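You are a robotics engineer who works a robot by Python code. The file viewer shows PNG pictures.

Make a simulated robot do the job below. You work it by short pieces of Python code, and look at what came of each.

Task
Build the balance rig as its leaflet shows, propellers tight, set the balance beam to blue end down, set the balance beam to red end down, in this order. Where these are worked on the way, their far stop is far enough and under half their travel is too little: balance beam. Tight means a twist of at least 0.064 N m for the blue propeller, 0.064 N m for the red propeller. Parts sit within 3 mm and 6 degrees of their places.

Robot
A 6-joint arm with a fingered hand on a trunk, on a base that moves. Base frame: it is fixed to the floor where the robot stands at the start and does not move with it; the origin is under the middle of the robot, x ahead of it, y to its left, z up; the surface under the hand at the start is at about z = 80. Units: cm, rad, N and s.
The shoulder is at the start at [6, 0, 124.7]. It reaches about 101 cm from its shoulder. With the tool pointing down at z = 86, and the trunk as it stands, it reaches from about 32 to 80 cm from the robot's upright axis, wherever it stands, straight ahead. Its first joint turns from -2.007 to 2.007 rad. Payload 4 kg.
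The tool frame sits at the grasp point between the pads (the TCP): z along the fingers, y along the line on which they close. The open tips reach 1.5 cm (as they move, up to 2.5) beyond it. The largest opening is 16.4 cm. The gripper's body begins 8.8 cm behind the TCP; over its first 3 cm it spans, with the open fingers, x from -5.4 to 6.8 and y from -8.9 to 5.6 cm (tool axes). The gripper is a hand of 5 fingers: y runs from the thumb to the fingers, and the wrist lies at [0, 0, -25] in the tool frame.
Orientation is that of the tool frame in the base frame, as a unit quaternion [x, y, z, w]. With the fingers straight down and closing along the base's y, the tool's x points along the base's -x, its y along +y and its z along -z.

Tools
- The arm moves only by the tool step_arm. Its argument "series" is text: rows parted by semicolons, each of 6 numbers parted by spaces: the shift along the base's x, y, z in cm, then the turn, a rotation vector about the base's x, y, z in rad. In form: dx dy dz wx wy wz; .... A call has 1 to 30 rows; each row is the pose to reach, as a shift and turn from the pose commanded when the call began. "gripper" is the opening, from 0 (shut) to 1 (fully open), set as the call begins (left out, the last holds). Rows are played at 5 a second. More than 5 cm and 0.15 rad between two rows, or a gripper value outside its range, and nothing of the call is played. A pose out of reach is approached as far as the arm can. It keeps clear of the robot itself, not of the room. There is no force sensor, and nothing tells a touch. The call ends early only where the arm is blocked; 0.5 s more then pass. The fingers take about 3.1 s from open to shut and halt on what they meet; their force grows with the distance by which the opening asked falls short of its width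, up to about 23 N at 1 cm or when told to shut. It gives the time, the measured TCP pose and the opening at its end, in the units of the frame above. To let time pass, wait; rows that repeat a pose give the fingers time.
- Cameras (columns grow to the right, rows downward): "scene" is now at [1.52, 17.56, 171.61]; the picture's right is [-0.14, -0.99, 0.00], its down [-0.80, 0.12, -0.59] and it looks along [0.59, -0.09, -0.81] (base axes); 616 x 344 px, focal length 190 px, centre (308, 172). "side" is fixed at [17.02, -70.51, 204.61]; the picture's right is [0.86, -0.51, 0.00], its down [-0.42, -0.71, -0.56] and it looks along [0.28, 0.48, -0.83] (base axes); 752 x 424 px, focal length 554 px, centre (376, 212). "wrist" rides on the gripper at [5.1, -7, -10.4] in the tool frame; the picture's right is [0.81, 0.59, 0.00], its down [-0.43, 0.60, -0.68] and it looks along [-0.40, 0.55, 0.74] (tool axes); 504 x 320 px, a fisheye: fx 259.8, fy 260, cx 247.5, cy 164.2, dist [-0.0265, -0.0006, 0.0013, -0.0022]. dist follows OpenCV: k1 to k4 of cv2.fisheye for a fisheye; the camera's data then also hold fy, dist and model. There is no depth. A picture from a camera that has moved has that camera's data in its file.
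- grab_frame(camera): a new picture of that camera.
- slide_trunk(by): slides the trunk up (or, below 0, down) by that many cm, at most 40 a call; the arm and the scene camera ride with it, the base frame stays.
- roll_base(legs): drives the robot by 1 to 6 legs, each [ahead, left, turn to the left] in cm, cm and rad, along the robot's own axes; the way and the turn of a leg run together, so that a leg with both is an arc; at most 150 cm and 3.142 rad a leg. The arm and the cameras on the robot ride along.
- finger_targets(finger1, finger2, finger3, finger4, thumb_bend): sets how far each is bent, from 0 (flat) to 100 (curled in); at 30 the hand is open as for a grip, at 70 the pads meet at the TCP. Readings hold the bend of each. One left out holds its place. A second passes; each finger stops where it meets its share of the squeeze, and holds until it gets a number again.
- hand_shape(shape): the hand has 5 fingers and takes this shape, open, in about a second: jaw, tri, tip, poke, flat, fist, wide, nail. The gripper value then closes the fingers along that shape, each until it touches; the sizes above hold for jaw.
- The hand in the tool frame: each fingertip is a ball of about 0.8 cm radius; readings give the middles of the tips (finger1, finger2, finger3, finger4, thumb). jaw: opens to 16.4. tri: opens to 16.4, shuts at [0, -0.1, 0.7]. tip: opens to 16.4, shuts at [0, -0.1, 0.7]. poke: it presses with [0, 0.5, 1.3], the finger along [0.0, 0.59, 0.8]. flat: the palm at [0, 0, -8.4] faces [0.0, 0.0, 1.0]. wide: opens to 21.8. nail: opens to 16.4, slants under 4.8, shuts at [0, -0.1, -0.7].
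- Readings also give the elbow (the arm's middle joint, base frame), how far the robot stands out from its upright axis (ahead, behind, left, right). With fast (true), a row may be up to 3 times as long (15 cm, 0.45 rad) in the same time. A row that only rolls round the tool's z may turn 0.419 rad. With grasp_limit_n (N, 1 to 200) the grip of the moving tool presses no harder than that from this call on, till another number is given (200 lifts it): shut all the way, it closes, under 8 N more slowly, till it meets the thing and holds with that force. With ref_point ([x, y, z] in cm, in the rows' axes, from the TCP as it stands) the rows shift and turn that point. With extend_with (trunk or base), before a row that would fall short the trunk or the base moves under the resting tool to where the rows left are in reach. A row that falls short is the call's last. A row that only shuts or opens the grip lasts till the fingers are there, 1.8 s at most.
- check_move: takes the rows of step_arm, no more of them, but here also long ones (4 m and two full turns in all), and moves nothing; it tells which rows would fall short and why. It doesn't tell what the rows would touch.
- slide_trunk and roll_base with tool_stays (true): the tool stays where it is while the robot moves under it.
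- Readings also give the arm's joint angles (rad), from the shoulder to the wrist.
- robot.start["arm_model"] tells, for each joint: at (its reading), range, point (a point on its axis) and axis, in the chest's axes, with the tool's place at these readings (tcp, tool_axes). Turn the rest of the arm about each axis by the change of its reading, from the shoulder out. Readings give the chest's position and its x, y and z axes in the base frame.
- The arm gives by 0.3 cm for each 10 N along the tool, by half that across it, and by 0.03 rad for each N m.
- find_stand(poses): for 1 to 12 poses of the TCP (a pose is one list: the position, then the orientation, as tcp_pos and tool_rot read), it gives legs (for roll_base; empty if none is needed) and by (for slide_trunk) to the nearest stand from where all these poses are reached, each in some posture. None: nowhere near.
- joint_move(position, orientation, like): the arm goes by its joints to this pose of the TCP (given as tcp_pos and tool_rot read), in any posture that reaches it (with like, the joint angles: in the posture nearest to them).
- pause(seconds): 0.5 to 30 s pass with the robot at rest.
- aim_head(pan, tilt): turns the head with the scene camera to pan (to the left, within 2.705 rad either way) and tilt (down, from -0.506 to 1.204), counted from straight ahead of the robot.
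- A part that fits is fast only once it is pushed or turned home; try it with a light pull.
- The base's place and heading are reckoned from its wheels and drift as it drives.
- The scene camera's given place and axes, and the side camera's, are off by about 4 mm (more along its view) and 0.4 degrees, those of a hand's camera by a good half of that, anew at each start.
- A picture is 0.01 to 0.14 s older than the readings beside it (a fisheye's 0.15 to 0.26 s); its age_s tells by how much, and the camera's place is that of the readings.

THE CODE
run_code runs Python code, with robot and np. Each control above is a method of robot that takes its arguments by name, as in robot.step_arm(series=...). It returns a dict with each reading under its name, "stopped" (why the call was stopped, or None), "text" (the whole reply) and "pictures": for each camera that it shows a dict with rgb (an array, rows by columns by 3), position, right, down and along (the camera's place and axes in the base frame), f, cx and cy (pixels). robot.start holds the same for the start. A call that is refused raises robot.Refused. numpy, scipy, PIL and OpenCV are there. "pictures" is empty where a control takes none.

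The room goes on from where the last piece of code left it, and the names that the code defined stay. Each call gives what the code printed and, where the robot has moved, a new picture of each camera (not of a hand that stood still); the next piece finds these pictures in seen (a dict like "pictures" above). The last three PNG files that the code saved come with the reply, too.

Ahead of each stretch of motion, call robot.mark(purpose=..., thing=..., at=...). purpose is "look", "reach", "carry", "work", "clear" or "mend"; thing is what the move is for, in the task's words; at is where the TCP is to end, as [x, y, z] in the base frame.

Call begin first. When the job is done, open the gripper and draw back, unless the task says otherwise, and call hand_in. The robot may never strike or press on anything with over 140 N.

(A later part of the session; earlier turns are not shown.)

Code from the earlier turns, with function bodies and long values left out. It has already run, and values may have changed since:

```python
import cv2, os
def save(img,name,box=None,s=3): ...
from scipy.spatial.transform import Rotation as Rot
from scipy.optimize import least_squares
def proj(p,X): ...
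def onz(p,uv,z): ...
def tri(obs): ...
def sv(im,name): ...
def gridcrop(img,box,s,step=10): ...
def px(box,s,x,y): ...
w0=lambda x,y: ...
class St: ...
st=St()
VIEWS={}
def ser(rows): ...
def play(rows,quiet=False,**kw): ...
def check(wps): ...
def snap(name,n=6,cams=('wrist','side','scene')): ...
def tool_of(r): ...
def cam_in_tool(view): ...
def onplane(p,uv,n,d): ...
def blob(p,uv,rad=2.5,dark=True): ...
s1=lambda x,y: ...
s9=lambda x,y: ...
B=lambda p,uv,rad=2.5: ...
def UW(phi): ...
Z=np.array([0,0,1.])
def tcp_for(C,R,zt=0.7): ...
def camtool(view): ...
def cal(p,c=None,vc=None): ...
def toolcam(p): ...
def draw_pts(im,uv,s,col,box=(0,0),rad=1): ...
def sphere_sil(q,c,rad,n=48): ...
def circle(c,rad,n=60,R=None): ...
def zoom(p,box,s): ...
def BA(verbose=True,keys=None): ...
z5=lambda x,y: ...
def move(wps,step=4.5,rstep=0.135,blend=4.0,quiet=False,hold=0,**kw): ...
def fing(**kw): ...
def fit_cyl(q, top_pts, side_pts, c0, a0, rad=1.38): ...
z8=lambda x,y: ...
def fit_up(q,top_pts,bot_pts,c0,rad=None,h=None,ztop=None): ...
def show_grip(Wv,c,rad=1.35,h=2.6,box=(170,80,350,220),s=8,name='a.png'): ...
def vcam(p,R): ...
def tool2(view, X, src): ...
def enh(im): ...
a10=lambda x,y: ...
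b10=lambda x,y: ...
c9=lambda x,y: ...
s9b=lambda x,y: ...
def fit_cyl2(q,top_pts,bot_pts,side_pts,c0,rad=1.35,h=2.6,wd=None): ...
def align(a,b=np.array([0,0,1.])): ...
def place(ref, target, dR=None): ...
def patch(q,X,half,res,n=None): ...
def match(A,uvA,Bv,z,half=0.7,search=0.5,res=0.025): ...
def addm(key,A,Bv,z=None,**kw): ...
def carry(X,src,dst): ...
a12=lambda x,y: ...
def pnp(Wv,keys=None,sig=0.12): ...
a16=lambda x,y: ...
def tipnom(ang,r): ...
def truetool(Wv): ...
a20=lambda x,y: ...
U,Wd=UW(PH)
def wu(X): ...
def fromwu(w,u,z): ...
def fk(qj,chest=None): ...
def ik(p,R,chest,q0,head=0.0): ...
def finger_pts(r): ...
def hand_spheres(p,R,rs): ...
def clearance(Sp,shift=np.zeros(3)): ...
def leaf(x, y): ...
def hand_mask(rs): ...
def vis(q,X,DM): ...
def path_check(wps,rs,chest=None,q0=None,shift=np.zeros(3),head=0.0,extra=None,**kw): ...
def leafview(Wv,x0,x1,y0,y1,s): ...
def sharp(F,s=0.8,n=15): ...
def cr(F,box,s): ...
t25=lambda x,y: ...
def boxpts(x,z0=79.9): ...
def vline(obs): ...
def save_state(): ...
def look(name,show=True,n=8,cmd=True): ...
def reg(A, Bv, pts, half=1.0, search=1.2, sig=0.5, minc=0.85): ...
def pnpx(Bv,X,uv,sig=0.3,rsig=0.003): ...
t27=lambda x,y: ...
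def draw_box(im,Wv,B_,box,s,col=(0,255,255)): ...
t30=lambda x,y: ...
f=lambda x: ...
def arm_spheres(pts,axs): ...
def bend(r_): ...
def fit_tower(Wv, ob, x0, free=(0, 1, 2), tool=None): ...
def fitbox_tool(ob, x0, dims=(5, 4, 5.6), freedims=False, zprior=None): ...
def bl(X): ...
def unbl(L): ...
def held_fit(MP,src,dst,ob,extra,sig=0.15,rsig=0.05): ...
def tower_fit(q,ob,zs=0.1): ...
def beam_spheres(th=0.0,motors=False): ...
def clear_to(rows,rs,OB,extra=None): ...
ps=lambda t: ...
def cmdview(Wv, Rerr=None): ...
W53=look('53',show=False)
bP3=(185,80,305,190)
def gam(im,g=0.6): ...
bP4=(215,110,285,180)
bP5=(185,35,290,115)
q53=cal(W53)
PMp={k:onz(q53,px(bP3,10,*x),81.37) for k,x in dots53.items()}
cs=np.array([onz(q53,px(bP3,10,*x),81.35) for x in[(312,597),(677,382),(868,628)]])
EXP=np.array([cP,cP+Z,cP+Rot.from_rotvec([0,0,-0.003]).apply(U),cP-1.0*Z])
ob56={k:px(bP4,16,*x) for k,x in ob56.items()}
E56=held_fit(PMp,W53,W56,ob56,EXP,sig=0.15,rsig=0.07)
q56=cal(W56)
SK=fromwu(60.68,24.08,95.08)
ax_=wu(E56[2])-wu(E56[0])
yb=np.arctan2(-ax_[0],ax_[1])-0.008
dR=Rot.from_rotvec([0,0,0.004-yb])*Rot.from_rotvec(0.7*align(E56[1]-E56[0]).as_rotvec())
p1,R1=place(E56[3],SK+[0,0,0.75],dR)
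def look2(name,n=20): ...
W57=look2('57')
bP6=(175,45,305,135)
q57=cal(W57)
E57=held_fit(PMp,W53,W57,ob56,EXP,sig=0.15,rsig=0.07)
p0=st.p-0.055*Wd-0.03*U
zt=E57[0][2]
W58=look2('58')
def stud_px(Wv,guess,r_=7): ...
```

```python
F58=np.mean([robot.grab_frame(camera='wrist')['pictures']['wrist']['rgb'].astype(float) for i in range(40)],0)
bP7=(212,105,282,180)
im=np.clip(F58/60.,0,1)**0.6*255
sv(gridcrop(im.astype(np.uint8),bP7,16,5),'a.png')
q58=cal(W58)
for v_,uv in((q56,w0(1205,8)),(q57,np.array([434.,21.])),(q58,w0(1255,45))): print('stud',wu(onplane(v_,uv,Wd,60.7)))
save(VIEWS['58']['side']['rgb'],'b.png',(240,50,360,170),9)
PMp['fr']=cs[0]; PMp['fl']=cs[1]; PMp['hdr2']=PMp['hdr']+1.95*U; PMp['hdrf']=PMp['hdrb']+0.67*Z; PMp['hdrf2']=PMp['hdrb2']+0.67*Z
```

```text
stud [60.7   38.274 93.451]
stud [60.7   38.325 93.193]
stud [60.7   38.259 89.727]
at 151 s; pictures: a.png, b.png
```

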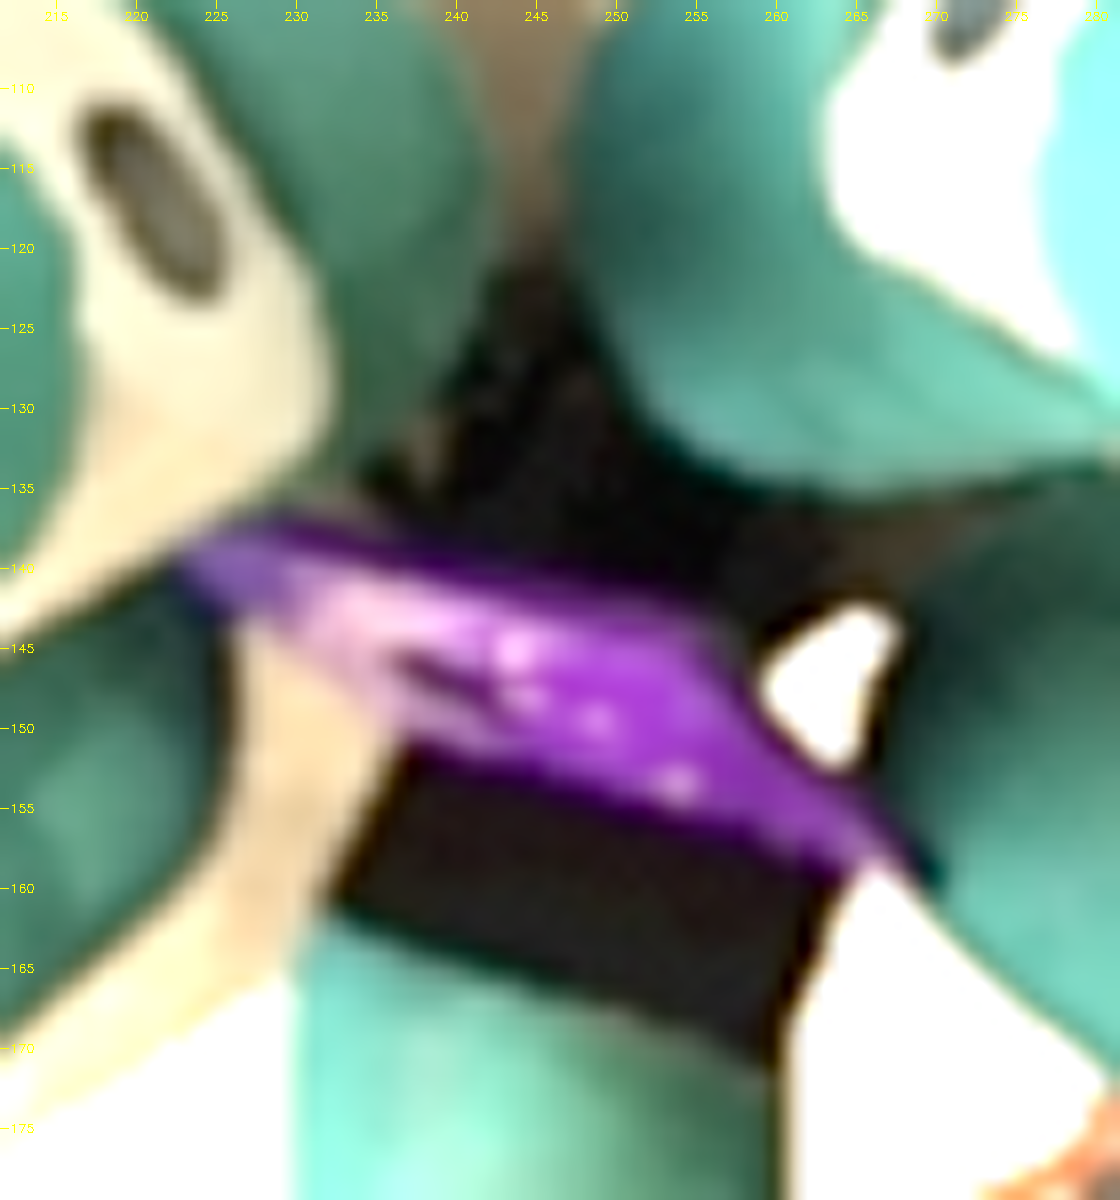

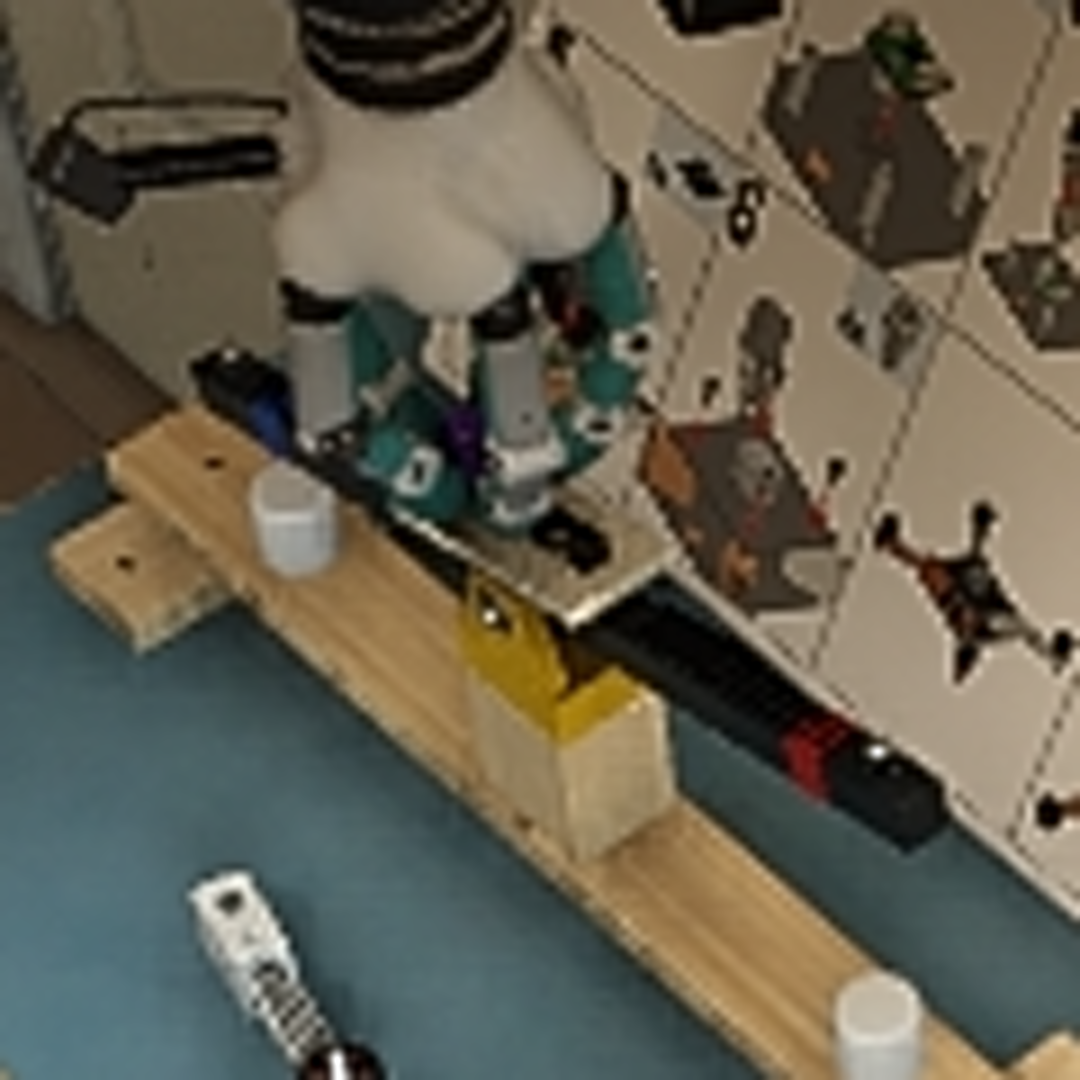

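```python
ob58={'fr':(168,560),'fl':(690,622),'bl':(895,868),'hdrb':(408,745),'hdrb2':(845,877),'hdrf':(322,912),'hdrf2':(772,1075),'chip':(450,685),'d1':(513,652),'d2':(597,720),'d3':(678,783)}
ob58={k:px(bP7,16,*x) for k,x in ob58.items()}
E58=held_fit(PMp,W53,W58,ob58,EXP,sig=0.4,rsig=0.8); print(wu(E58)); print('up',wu(E58[1])-wu(E58[0]),'axis',wu(E58[2])-wu(E58[0]))
PIV=fromwu(60.63,21.12,92.2)
def beam_pt(th,a_,n_,x_=0,piv=None):
    piv=PIV if piv is None else piv
    return piv+a_*(np.cos(th)*U+np.sin(th)*Z)+n_*(-np.sin(th)*U+np.cos(th)*Z)+x_*Wd
def beam_angle(q,obs):
    s=least_squares(lambda x:np.concatenate([(proj(q,beam_pt(x[0],*L))[0]-uv) for L,uv in obs]),[0.0]); print('theta',np.degrees(s.x),np.round(s.fun,1)); return s.x[0]
for v_,uv in((q56,w0(1205,8)),(q57,np.array([434.,21.])),(q58,w0(1255,45))): th=beam_angle(v_,[((17.0,1.45,0),uv)])
print('socket mouth',wu(beam_pt(th,2.94,2.88)),'floor',wu(beam_pt(th,2.94,2.05)))
print('tips',wu(st.p+[0,0,0.1]+st.R.apply(st.last['fingertips'])))
```

```text
held [ 0.441 -0.167  0.119  0.515  0.433 -0.232] [-3.6 -1.8  0.4  0.9  1.2  0.9  0.2  0.5 -0.5 -2.3  1.3  0.3 -0.3 -3.6
  0.1  0.   0.2 -0.2 -0.3  0.6 -0.7 -0.4]
[[60.924 23.888 95.456]
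 [61.16  23.324 96.247]
 [61.182 24.709 95.965]
 [60.689 24.452 94.664]]
up [ 0.235 -0.564  0.791] axis [0.258 0.821 0.509]
theta [0.182] [-0.2  0.4]
theta [-0.8] [-0.4  0.7]
theta [-12.185] [-0.3  1. ]
socket mouth [60.63  24.602 94.395] floor [60.63  24.426 93.583]
tips [[60.024 25.782 95.476]
 [62.186 25.27  95.327]
 [62.445 22.918 95.319]
 [60.168 22.091 95.362]
 [58.917 23.98  95.325]]
at 151 s; pictures: none, as the robot has not moved
```

```python
c_=E58[0]; n_=E58[1]-c_; a_=E58[2]-c_; a_-=n_*(a_@n_); a_/=np.linalg.norm(a_); b_=np.cross(a_,n_)  # b_: toward the header
print('b',wu(b_))
def boxd(P_,lo,hi): return np.linalg.norm(np.maximum(np.maximum(np.array(lo)-P_,P_-np.array(hi)),0),axis=-1)
t58,R58=truetool(W58)
for nm,tp in zip(['f1','f2','f3','f4','th'],st.last['fingertips']):
    tp=np.array(tp); rad=np.r_[tp[:2]/np.linalg.norm(tp[:2]),0]
    seg=np.array([tp+t*(rad*1.1+[0,0,-1.9]) for t in np.linspace(0,1,11)])
    Pw=t58+R58.apply(seg)-c_; L=np.c_[Pw@a_,Pw@b_,Pw@n_]
    print(nm,np.round(L[0],2),'pcb',boxd(L,[-1.19,-.98,-.16],[1.19,.98,0]).min().round(2),'hdr',boxd(L,[-1,.68,0],[1,.95,.67]).min().round(2),'plug',boxd(L,[-.67,-.33,-1],[.67,.33,-.16]).min().round(2))
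W7_=VIEWS['7']['wrist']; b7=(262,12,345,92); sv(gridcrop(gam(W7_['rgb'],0.5),b7,14,5),'a.png')
W5_=VIEWS['3']['wrist']; save(gam(W5_['rgb'],0.55),'b.png',(250,0,450,130),7)
```

```text
b [ 0.937 -0.084 -0.339]
f1 [ 1.28 -0.98 -1.34] pcb 1.13 hdr 2.16 plug 0.96
f2 [ 1.36  1.13 -0.66] pcb 0.53 hdr 0.77 plug 1.06
f3 [-0.51  1.59  0.72] pcb 0.94 hdr 0.65 plug 1.54
f4 [-1.77 -0.47  0.68] pcb 0.89 hdr 1.39 plug 1.39
th [-0.57 -1.8  -0.71] pcb 0.99 hdr 2.58 plug 1.47
at 151 s; pictures: a.png, b.png
```

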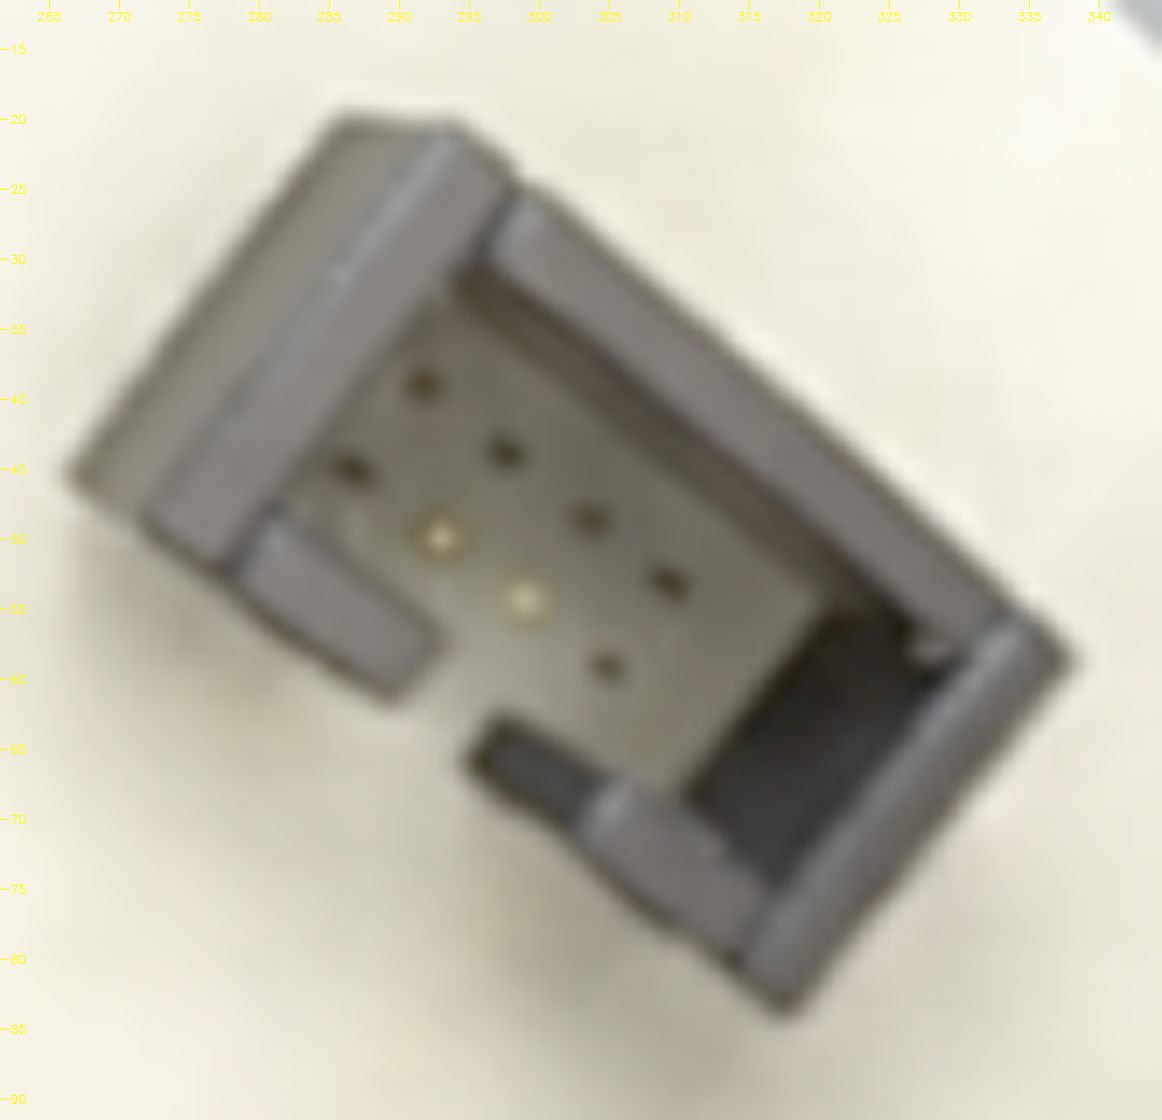

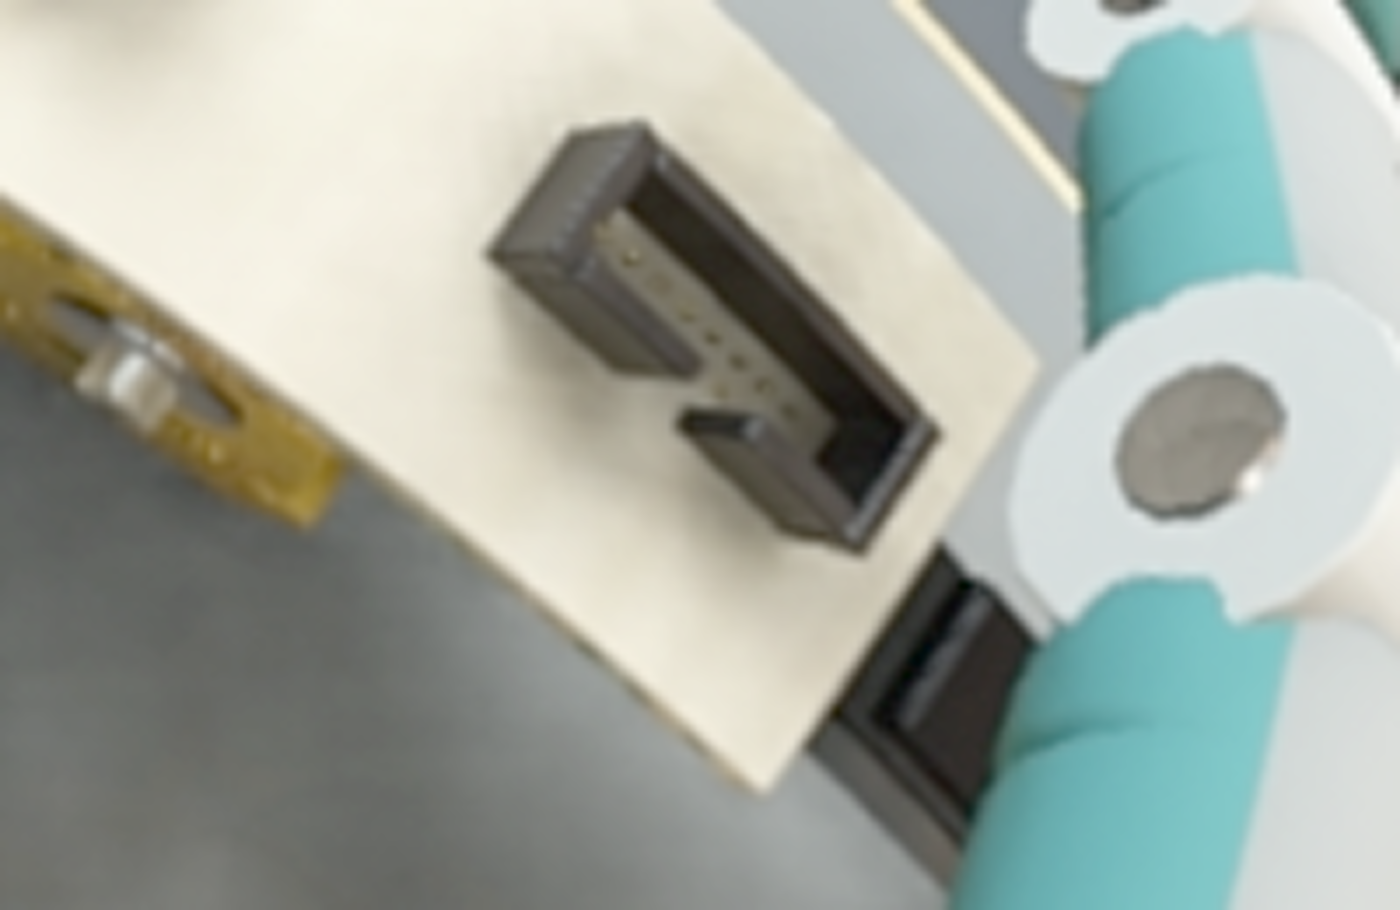

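```python
sv(gridcrop(gam(W53['rgb'],0.4),(210,110,280,175),16,5),'a.png')
bP8=(210,110,280,175)
def vert_h(q,base,uv):
    s=least_squares(lambda h:proj(q,base+h[0]*Z)[0]-uv,[0.6]); return s.x[0],np.round(s.fun,1)
print(vert_h(q53,PMp['hdrb'],px(bP3,10,527,848)),vert_h(q53,PMp['hdrb2'],px(bP3,10,835,692)))
im=gridcrop((np.clip(F58/60.,0,1)**0.6*255).astype(np.uint8),bP7,16,5)
def boxw(c,a,b,n,lo,hi,N=16):
    out=[]
    for i in range(3):
        j,k=(i+1)%3,(i+2)%3
        for x in(lo[j],hi[j]):
            for y in(lo[k],hi[k]):
                L=np.zeros((N,3)); L[:,i]=np.linspace(lo[i],hi[i],N); L[:,j]=x; L[:,k]=y; out.append(L)
    L=np.vstack(out); return c+L[:,:1]*a+L[:,1:2]*b+L[:,2:]*n
for lo,hi,col in [([-1.19,-.98,-.16],[1.19,.98,0],(255,255,0)),([-.92,.68,0],[.92,.95,.67],(0,255,255)),([-.67,-.33,-1],[.67,.33,-.16],(255,0,0))]:
    draw_pts(im,proj(q58,boxw(c_,a_,b_,n_,lo,hi)),16,col,bP7,2)
aB=np.cos(th)*U+np.sin(th)*Z; nB=-np.sin(th)*U+np.cos(th)*Z
draw_pts(im,proj(q58,boxw(beam_pt(th,2.94,2.88),aB,Wd,nB,[-.9,-.53,-.83],[.9,.53,0])),16,(0,255,0),bP7,2)
sv(im,'b.png')
```

```text
(np.float64(0.6997970578657271), array([0.9, 0. ])) (np.float64(0.6482077728045917), array([-1.7,  0.1]))
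at 151 s; pictures: a.png, b.png
```

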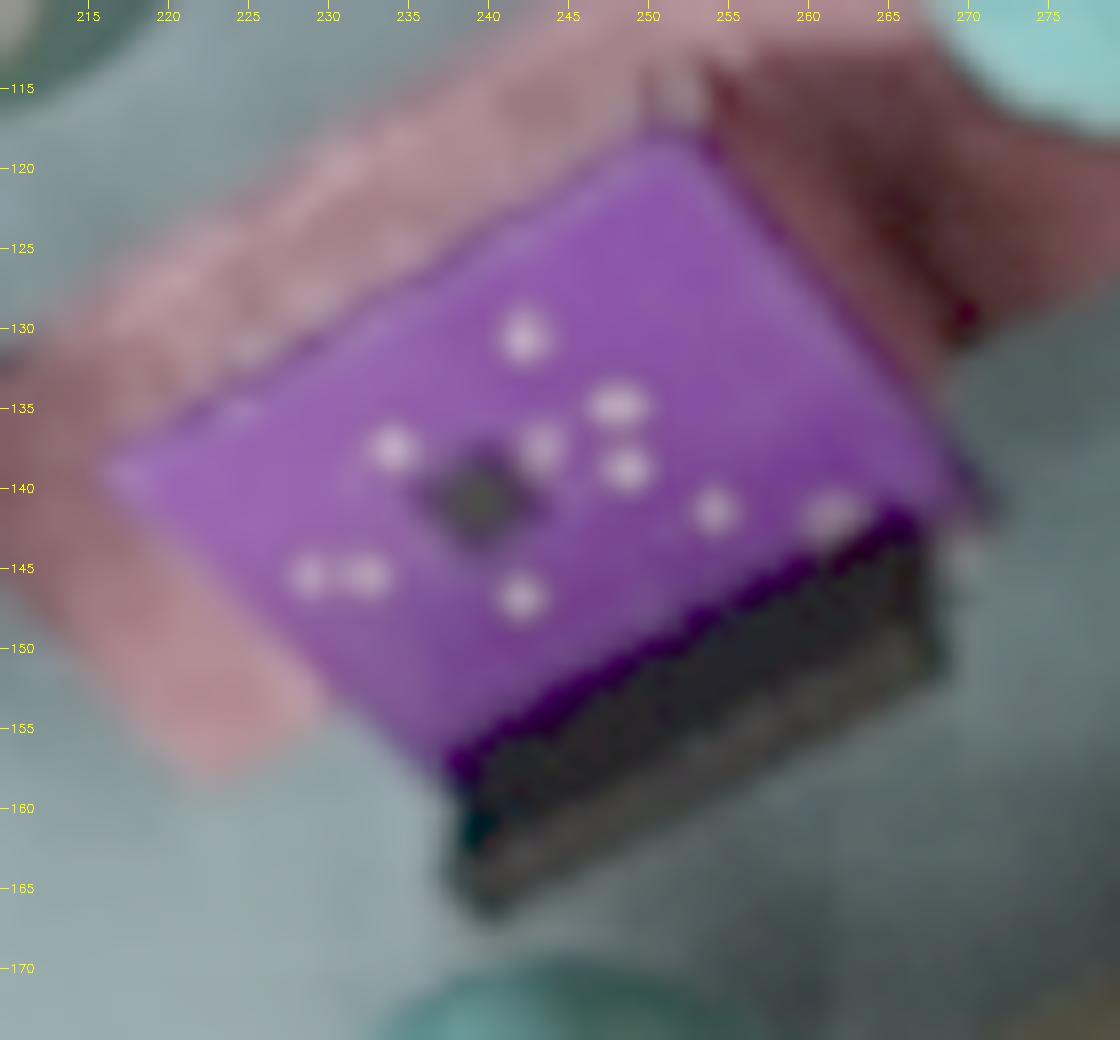

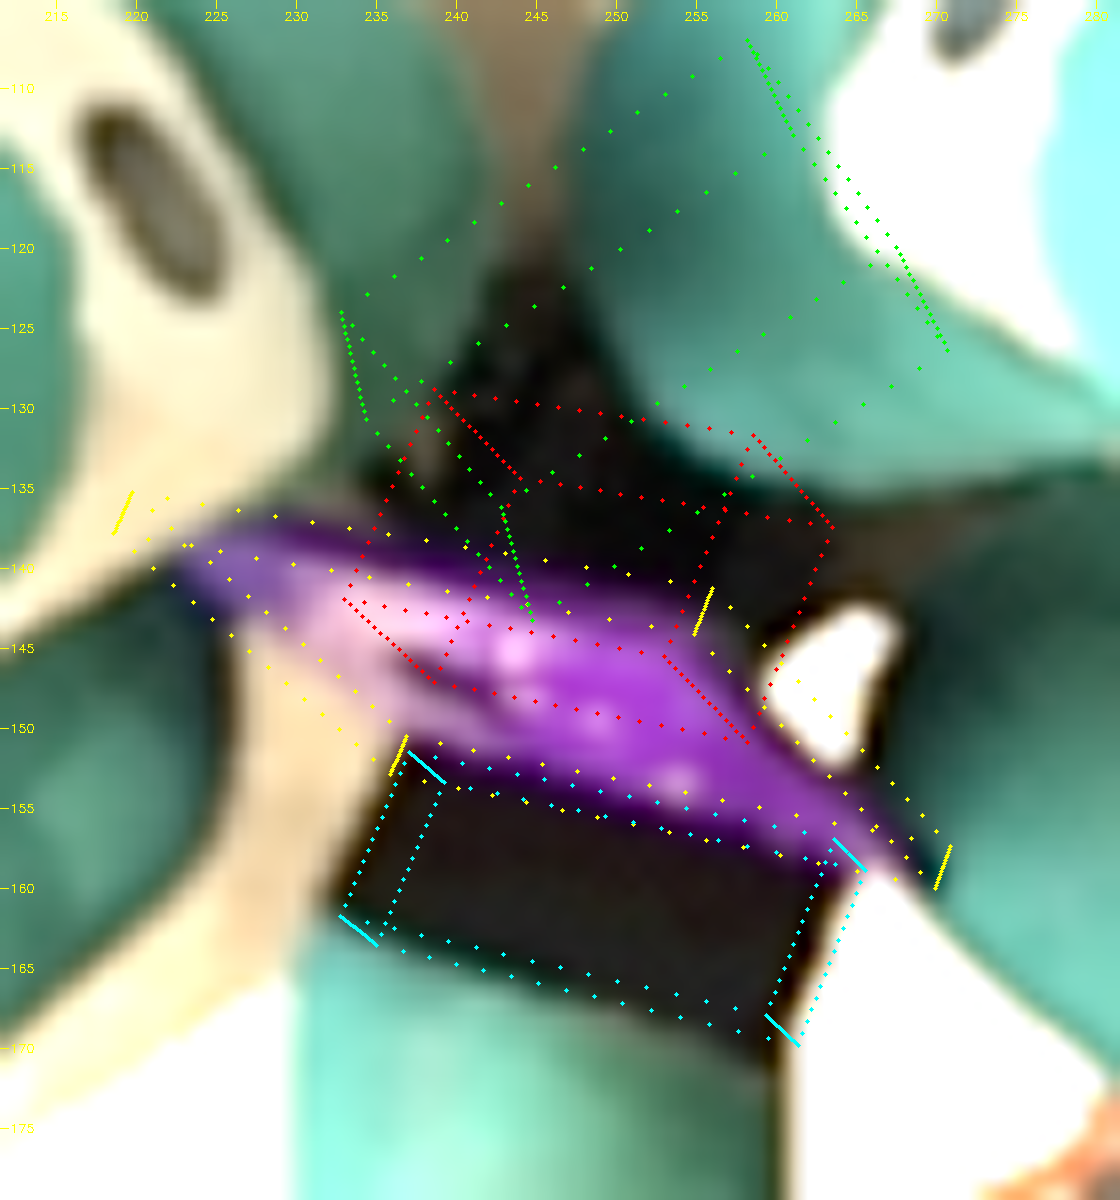

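```python
robot.mark(purpose='mend',thing='purple board',at=[float(x) for x in st.p+[0,0,2.0]])
r=fing(thumb_bend=67.6)
r=play([(st.p+[0,0,0.35],st.R)]*3)
def lookavg(name,n=30):
    v=look(name,show=False,n=2); F=np.mean([robot.grab_frame(camera='wrist')['pictures']['wrist']['rgb'].astype(float) for i in range(n)],0); v['F']=F; v['rgb']=np.clip(F+0.5,0,255).astype(np.uint8); return v
def dark(v,top=60.,g=0.6): return (np.clip(v['F']/top,0,1)**g*255).astype(np.uint8)
W59=lookavg('59')
sv(gridcrop(dark(W59),bP7,16,5),'a.png')
```

```text
t 152.0 tcp [53.8, 36.39, 96.08] rot [0.61, 0.793, -0.01, 0.004] open 0.4 stopped None
  err [-0.418  0.154  0.172] rot err(mrad) [ 5.649 -3.149  6.279] joints [-0.649, 0.803, 0.0, 1.532, -0.017, 0.822, 0.401]
  bend [65.0, 64.0, 64.0, 67.0, 67.0] tips [[1.67, -0.57, 0.71], [1.14, 1.64, 0.63], [-1.22, 1.8, 0.69], [-1.49, -0.65, 0.5], [0.01, -1.39, 0.6]]
t 153.3 tcp [53.79, 36.21, 96.32] rot [0.609, 0.793, -0.01, 0.005] open 0.4 stopped None
  err [-0.428 -0.026  0.062] rot err(mrad) [ 4.419 -4.706  7.891] joints [-0.649, 0.796, 0.0, 1.534, -0.019, 0.827, 0.401]
  bend [65.0, 64.0, 64.0, 65.0, 67.0] tips [[1.73, -0.48, 0.7], [1.14, 1.64, 0.63], [-1.1, 1.61, 0.62], [-1.71, -0.5, 0.66], [0.01, -1.39, 0.6]]
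camtool err [-0.362 -0.034  0.23 ] [ 5.005 -4.807  8.684]
at 153 s; pictures: scene, wrist, side, a.png
```

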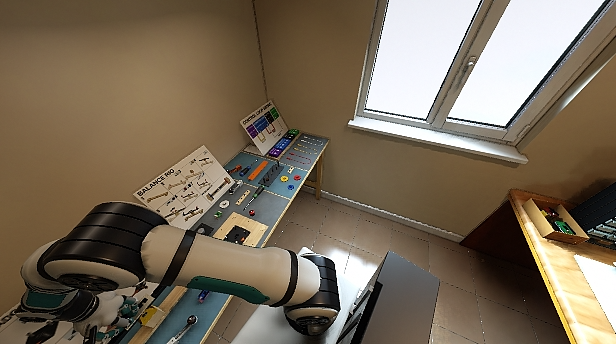

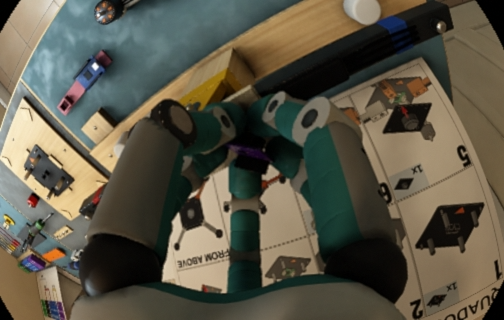

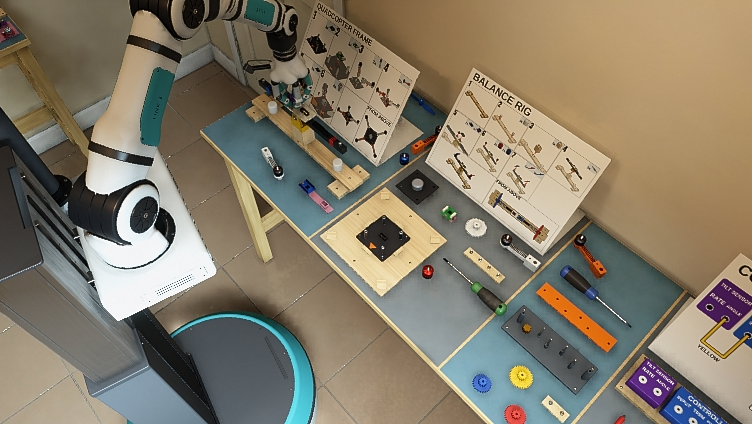

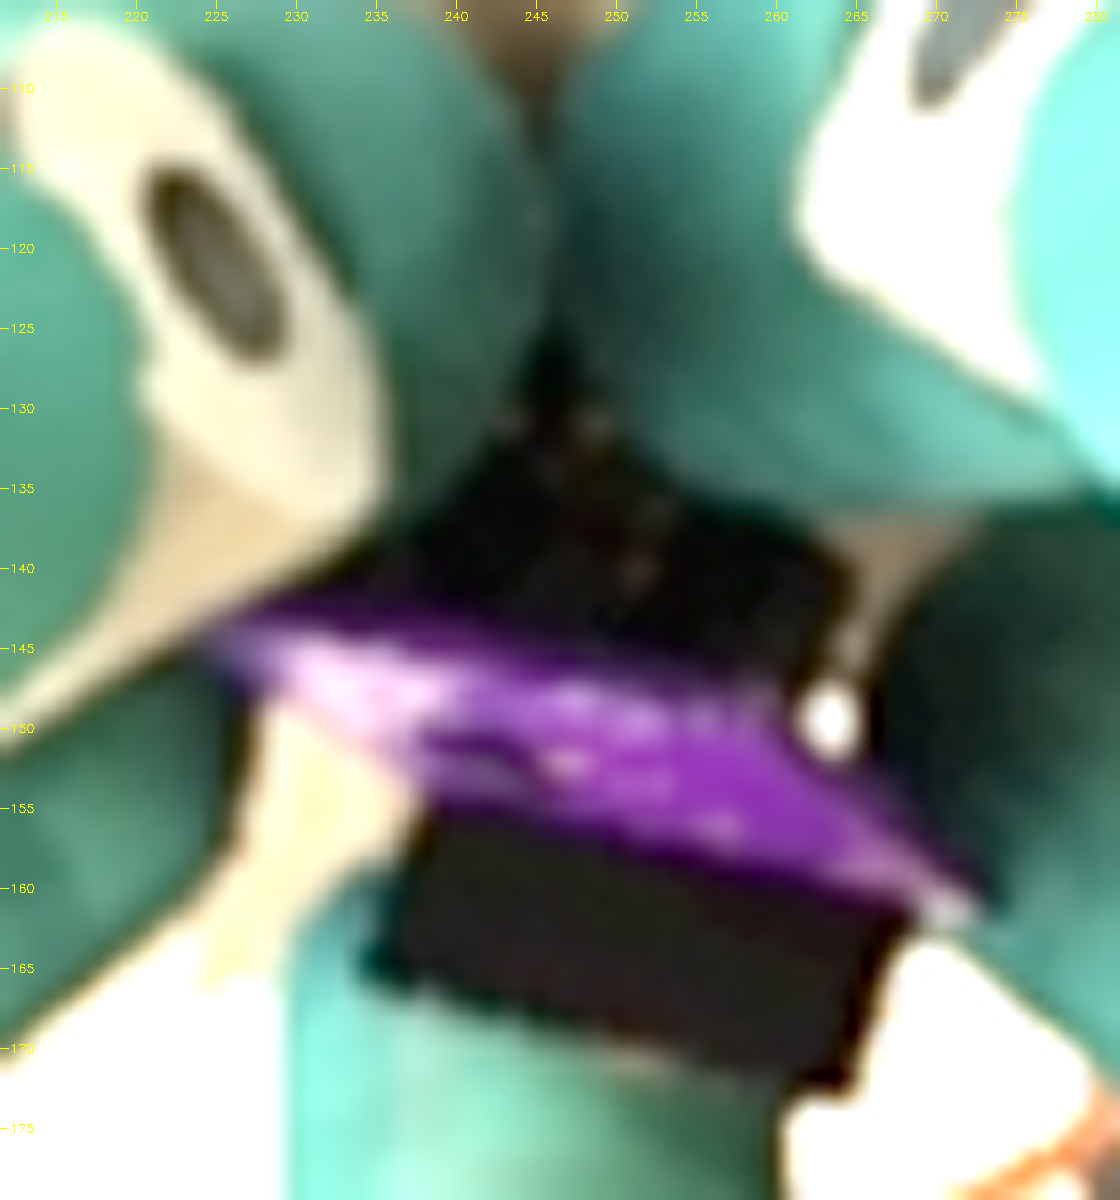

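```python
save(W59['rgb'],'w.png',None,3)
q59=cal(W59)
uv=stud_px(W59,(441,27)); print(uv); th=beam_angle(q59,[((17.0,1.45,0),uv)])
PMp['hdrt2']=PMp['hdrf2']+0.27*Wd; PMp['hdrt']=PMp['hdrf']+0.27*Wd
ob59={'fl':(775,712),'hdrb':(428,812),'hdrb2':(895,912),'hdrf':(358,972),'hdrt2':(850,1102),'chip':(482,752),'d1':(578,700),'d3':(720,828),'bl':(965,905)}
ob59={k:px(bP7,16,*x) for k,x in ob59.items()}
E59=held_fit(PMp,W53,W59,ob59,EXP,sig=0.5,rsig=0.8); print(wu(E59)); print('up',wu(E59[1])-wu(E59[0]),'axis',wu(E59[2])-wu(E59[0]))
def frame_of(E):
    c_=E[0]; n_=E[1]-c_; n_=n_/np.linalg.norm(n_); a_=E[2]-c_; a_=a_-n_*(a_@n_); a_/=np.linalg.norm(a_); return c_,a_,np.cross(a_,n_),n_
def finger_d(E,Wv,tips):
    c_,a_,b_,n_=frame_of(E); t_,R_=truetool(Wv)
    for nm,tp in zip(['f1','f2','f3','f4','th'],tips):
        tp=np.array(tp); rad=np.r_[tp[:2]/np.linalg.norm(tp[:2]),0]
        seg=np.array([tp+t*(rad*1.1+[0,0,-1.9]) for t in np.linspace(0,1,11)])
        Pw=t_+R_.apply(seg)-c_; L=np.c_[Pw@a_,Pw@b_,Pw@n_]
        print(nm,np.round(L[0],2),'pcb',boxd(L,[-1.19,-.98,-.16],[1.19,.98,0]).min().round(2),'hdr',boxd(L,[-.92,.68,0],[.92,.95,.67]).min().round(2),'plug',boxd(L,[-.67,-.33,-1],[.67,.33,-.16]).min().round(2))
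finger_d(E59,W59,st.last['fingertips'])
c_,a_,b_,n_=frame_of(E59)
im=gridcrop(dark(W59,40),bP7,16,5)
for lo,hi,col in [([-1.19,-.98,-.16],[1.19,.98,0],(255,255,0)),([-.92,.68,0],[.92,.95,.67],(0,255,255)),([-.67,-.33,-1],[.67,.33,-.16],(255,0,0))]:
    draw_pts(im,proj(q59,boxw(c_,a_,b_,n_,lo,hi)),16,col,bP7,1)
aB=np.cos(th)*U+np.sin(th)*Z; nB=-np.sin(th)*U+np.cos(th)*Z
draw_pts(im,proj(q59,boxw(beam_pt(th,2.94,2.88),aB,Wd,nB,[-.9,-.53,-.83],[.9,.53,0])),16,(0,255,0),bP7,1)
sv(im,'b.png'); print('mouth',wu(beam_pt(th,2.94,2.88)))
save(VIEWS['59']['side']['rgb'],'c.png',(240,50,360,170),9)
```

```text
[439.  26.]
theta [-2.453] [ 0.5 -0.9]
held [ 0.355  0.03   0.599  0.459  0.474 -0.283] [ 0.2 -0.3 -0.1 -0.6 -0.5 -1.3  0.4  0.2  0.3  0.1  0.5 -0.5 -0.4  0.9
 -0.5  0.2 -0.   1.7]
[[60.881 24.098 96.286]
 [61.157 23.563 97.085]
 [61.191 24.934 96.74 ]
 [60.606 24.633 95.488]]
up [ 0.276 -0.535  0.799] axis [0.309 0.836 0.453]
f1 [ 0.79 -0.68 -1.73] pcb 1.26 hdr 2.2 plug 0.82
f2 [ 1.08  1.31 -0.83] pcb 0.57 hdr 0.83 plug 1.06
f3 [-0.74  1.64  0.43] pcb 0.79 hdr 0.69 plug 1.44
f4 [-1.99 -0.16  0.24] pcb 0.83 hdr 1.36 plug 1.37
th [-0.87 -1.27 -0.9 ] pcb 0.77 hdr 2.14 plug 0.96
mouth [60.63  24.181 94.952]
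at 153 s; pictures: w.png, b.png, c.png
```

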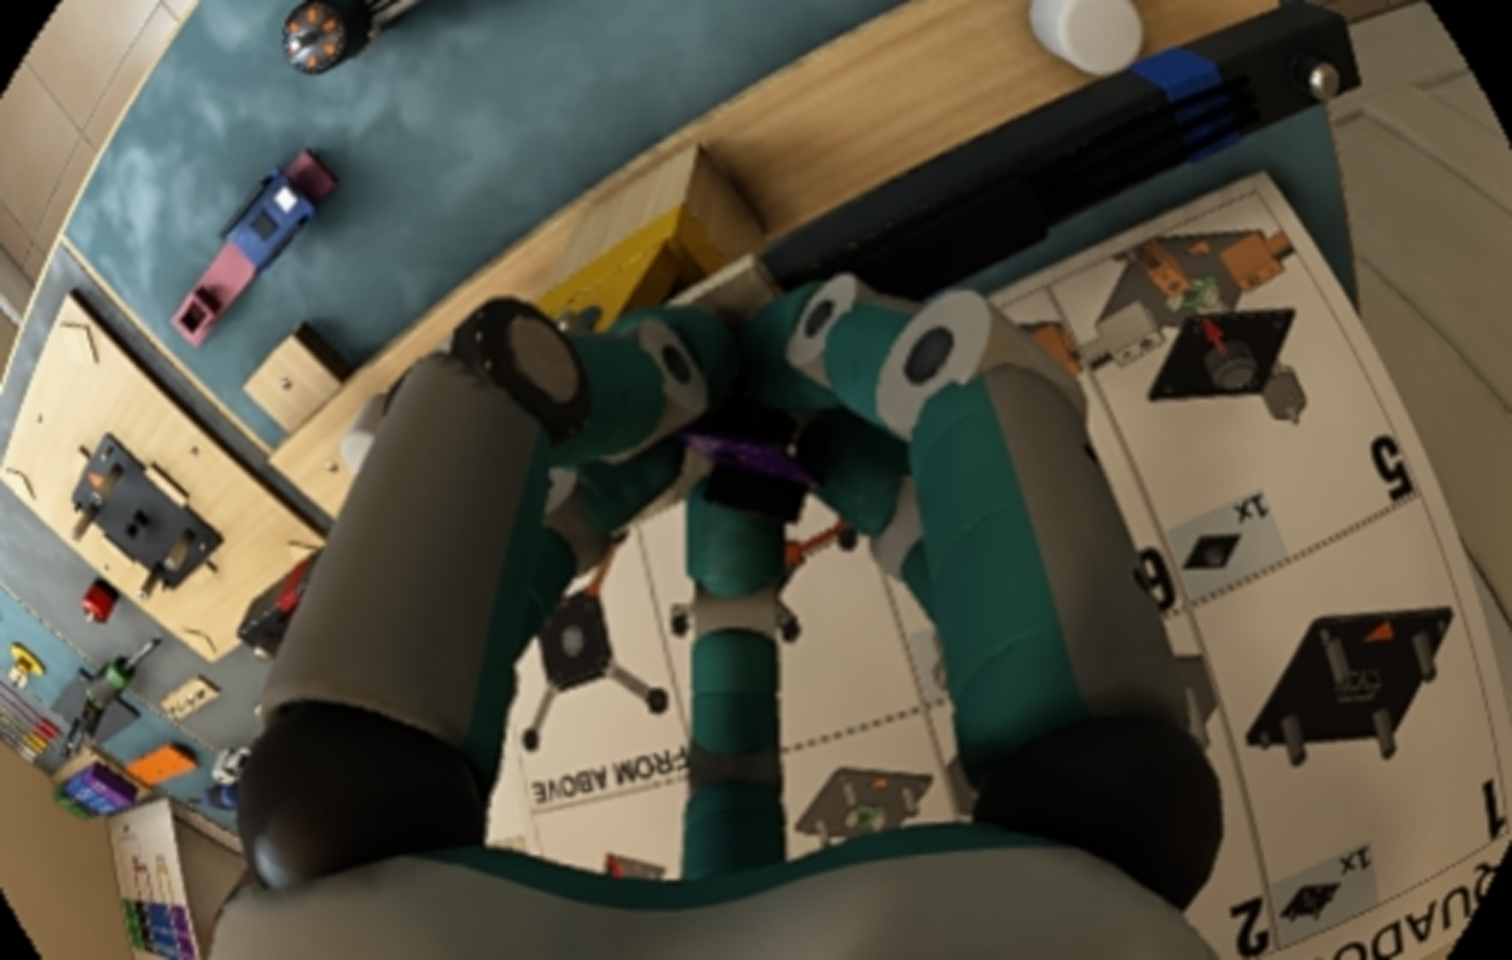

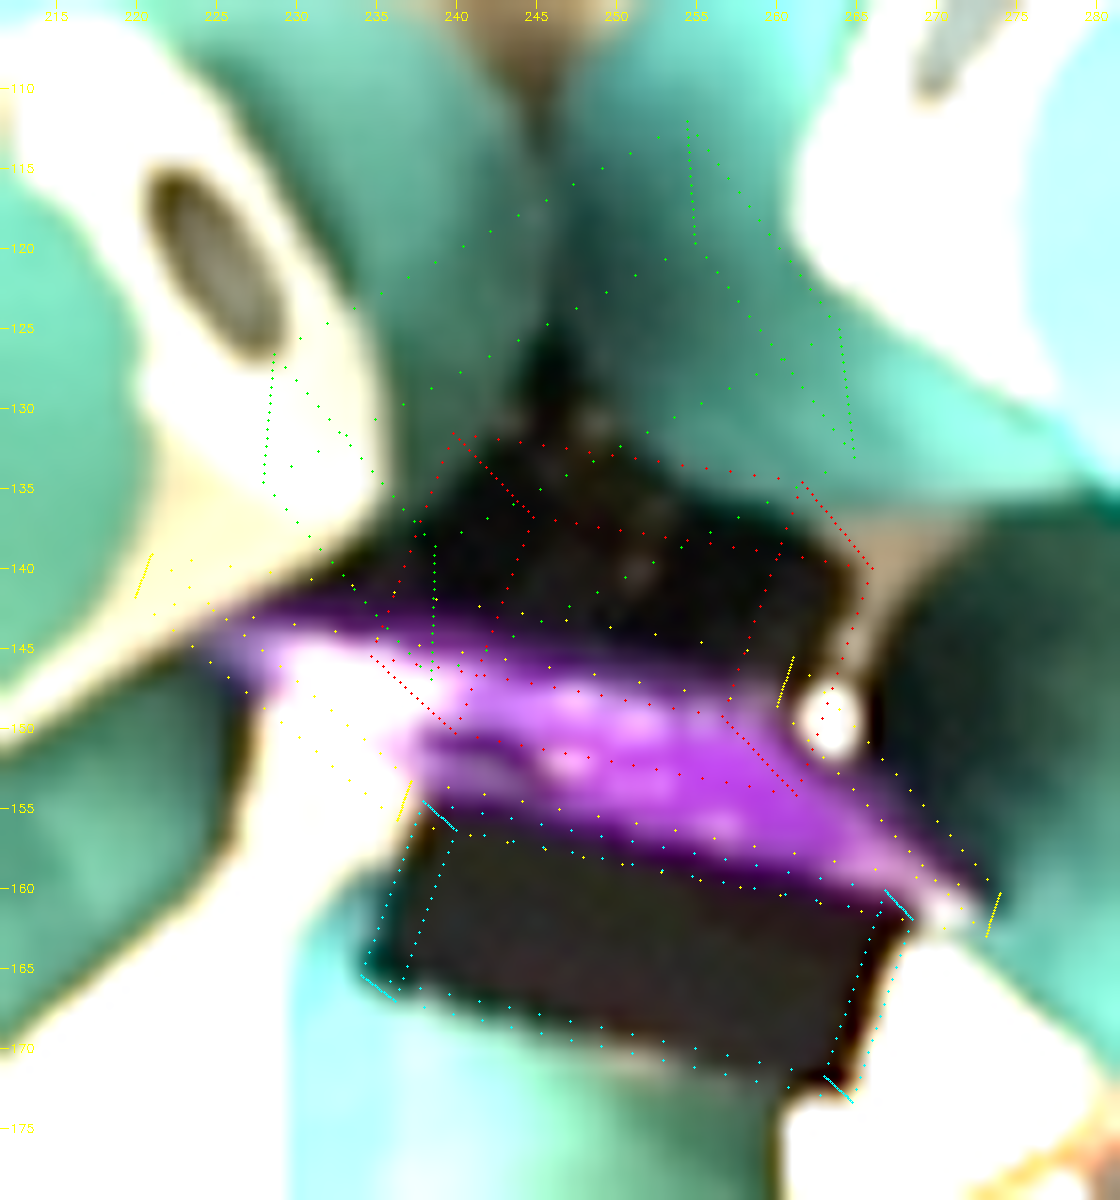

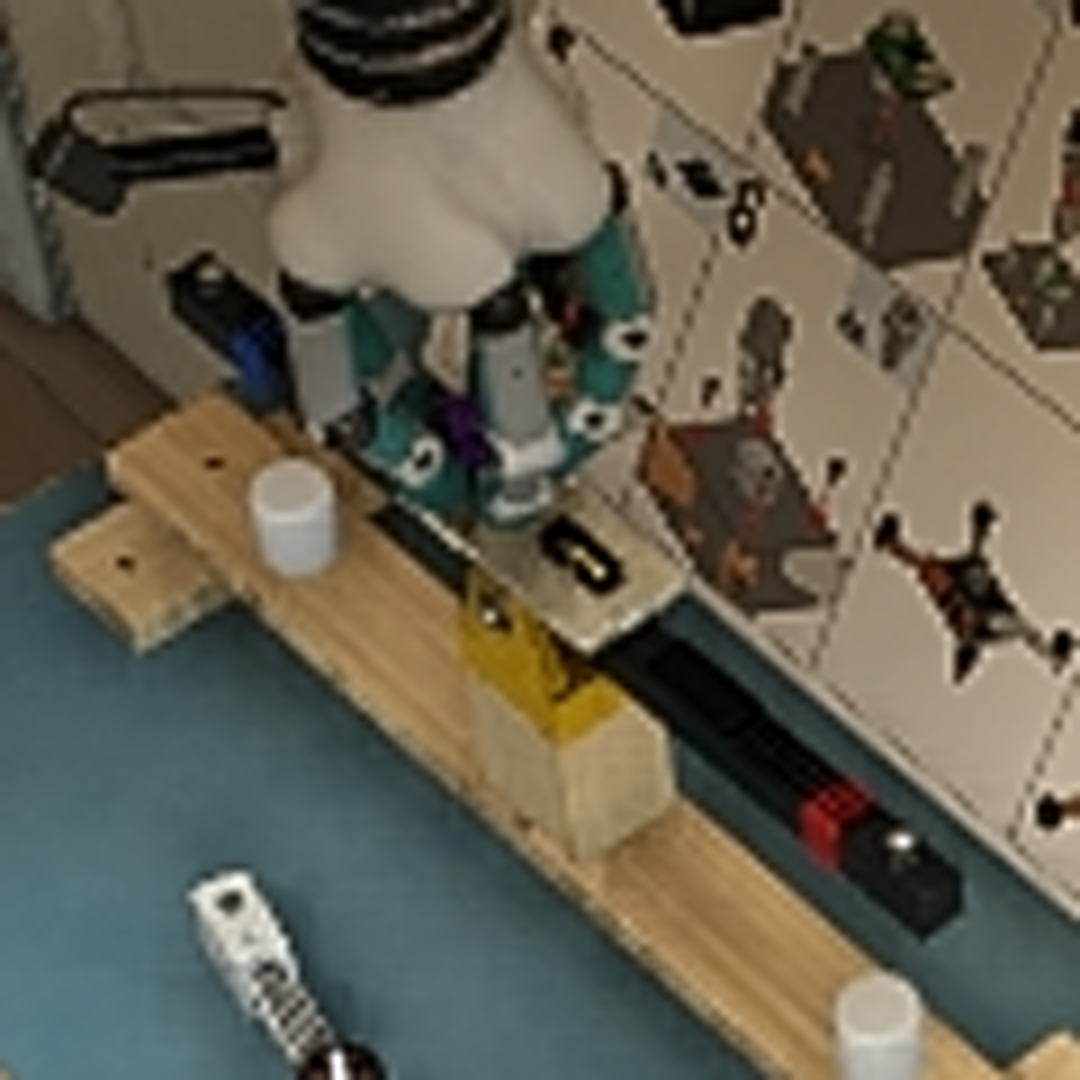

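```python
p_=st.p.copy()
r=play([(p_+[0,0,z_],st.R) for z_ in(0.4,1.0,1.6,2.0,2.0,2.0)])
W60=lookavg('60',n=40)
q60=cal(W60); save(W60['rgb'],'w.png',None,3)
sv(gridcrop(dark(W60,40),bP7,16,5),'a.png')
sv(gridcrop(dark(W60,14,0.8),bP7,16,5),'b.png')
uv=stud_px(W60,proj(q60,beam_pt(-0.02,17,1.45))[0]); print(uv); th=beam_angle(q60,[((17.0,1.45,0),uv)])
```

```text
t 154.7 tcp [53.79, 36.31, 98.48] rot [0.609, 0.793, -0.011, 0.006] open 0.43 stopped None
  err [-0.428  0.074  0.222] rot err(mrad) [ 1.613 -5.063  7.908] joints [-0.649, 0.764, 0.0, 1.534, -0.021, 0.859, 0.401]
  bend [65.0, 64.0, 64.0, 65.0, 67.0] tips [[1.62, -0.62, 0.71], [1.14, 1.64, 0.63], [-1.1, 1.61, 0.62], [-1.71, -0.5, 0.66], [-0.03, -1.27, 0.65]]
camtool err [-0.344 -0.032  0.174] [ 4.256 -4.992  7.493]
[423.  17.]
theta [-2.507] [ 0. -0.]
at 155 s; pictures: scene, wrist, side, w.png, a.png, b.png
```

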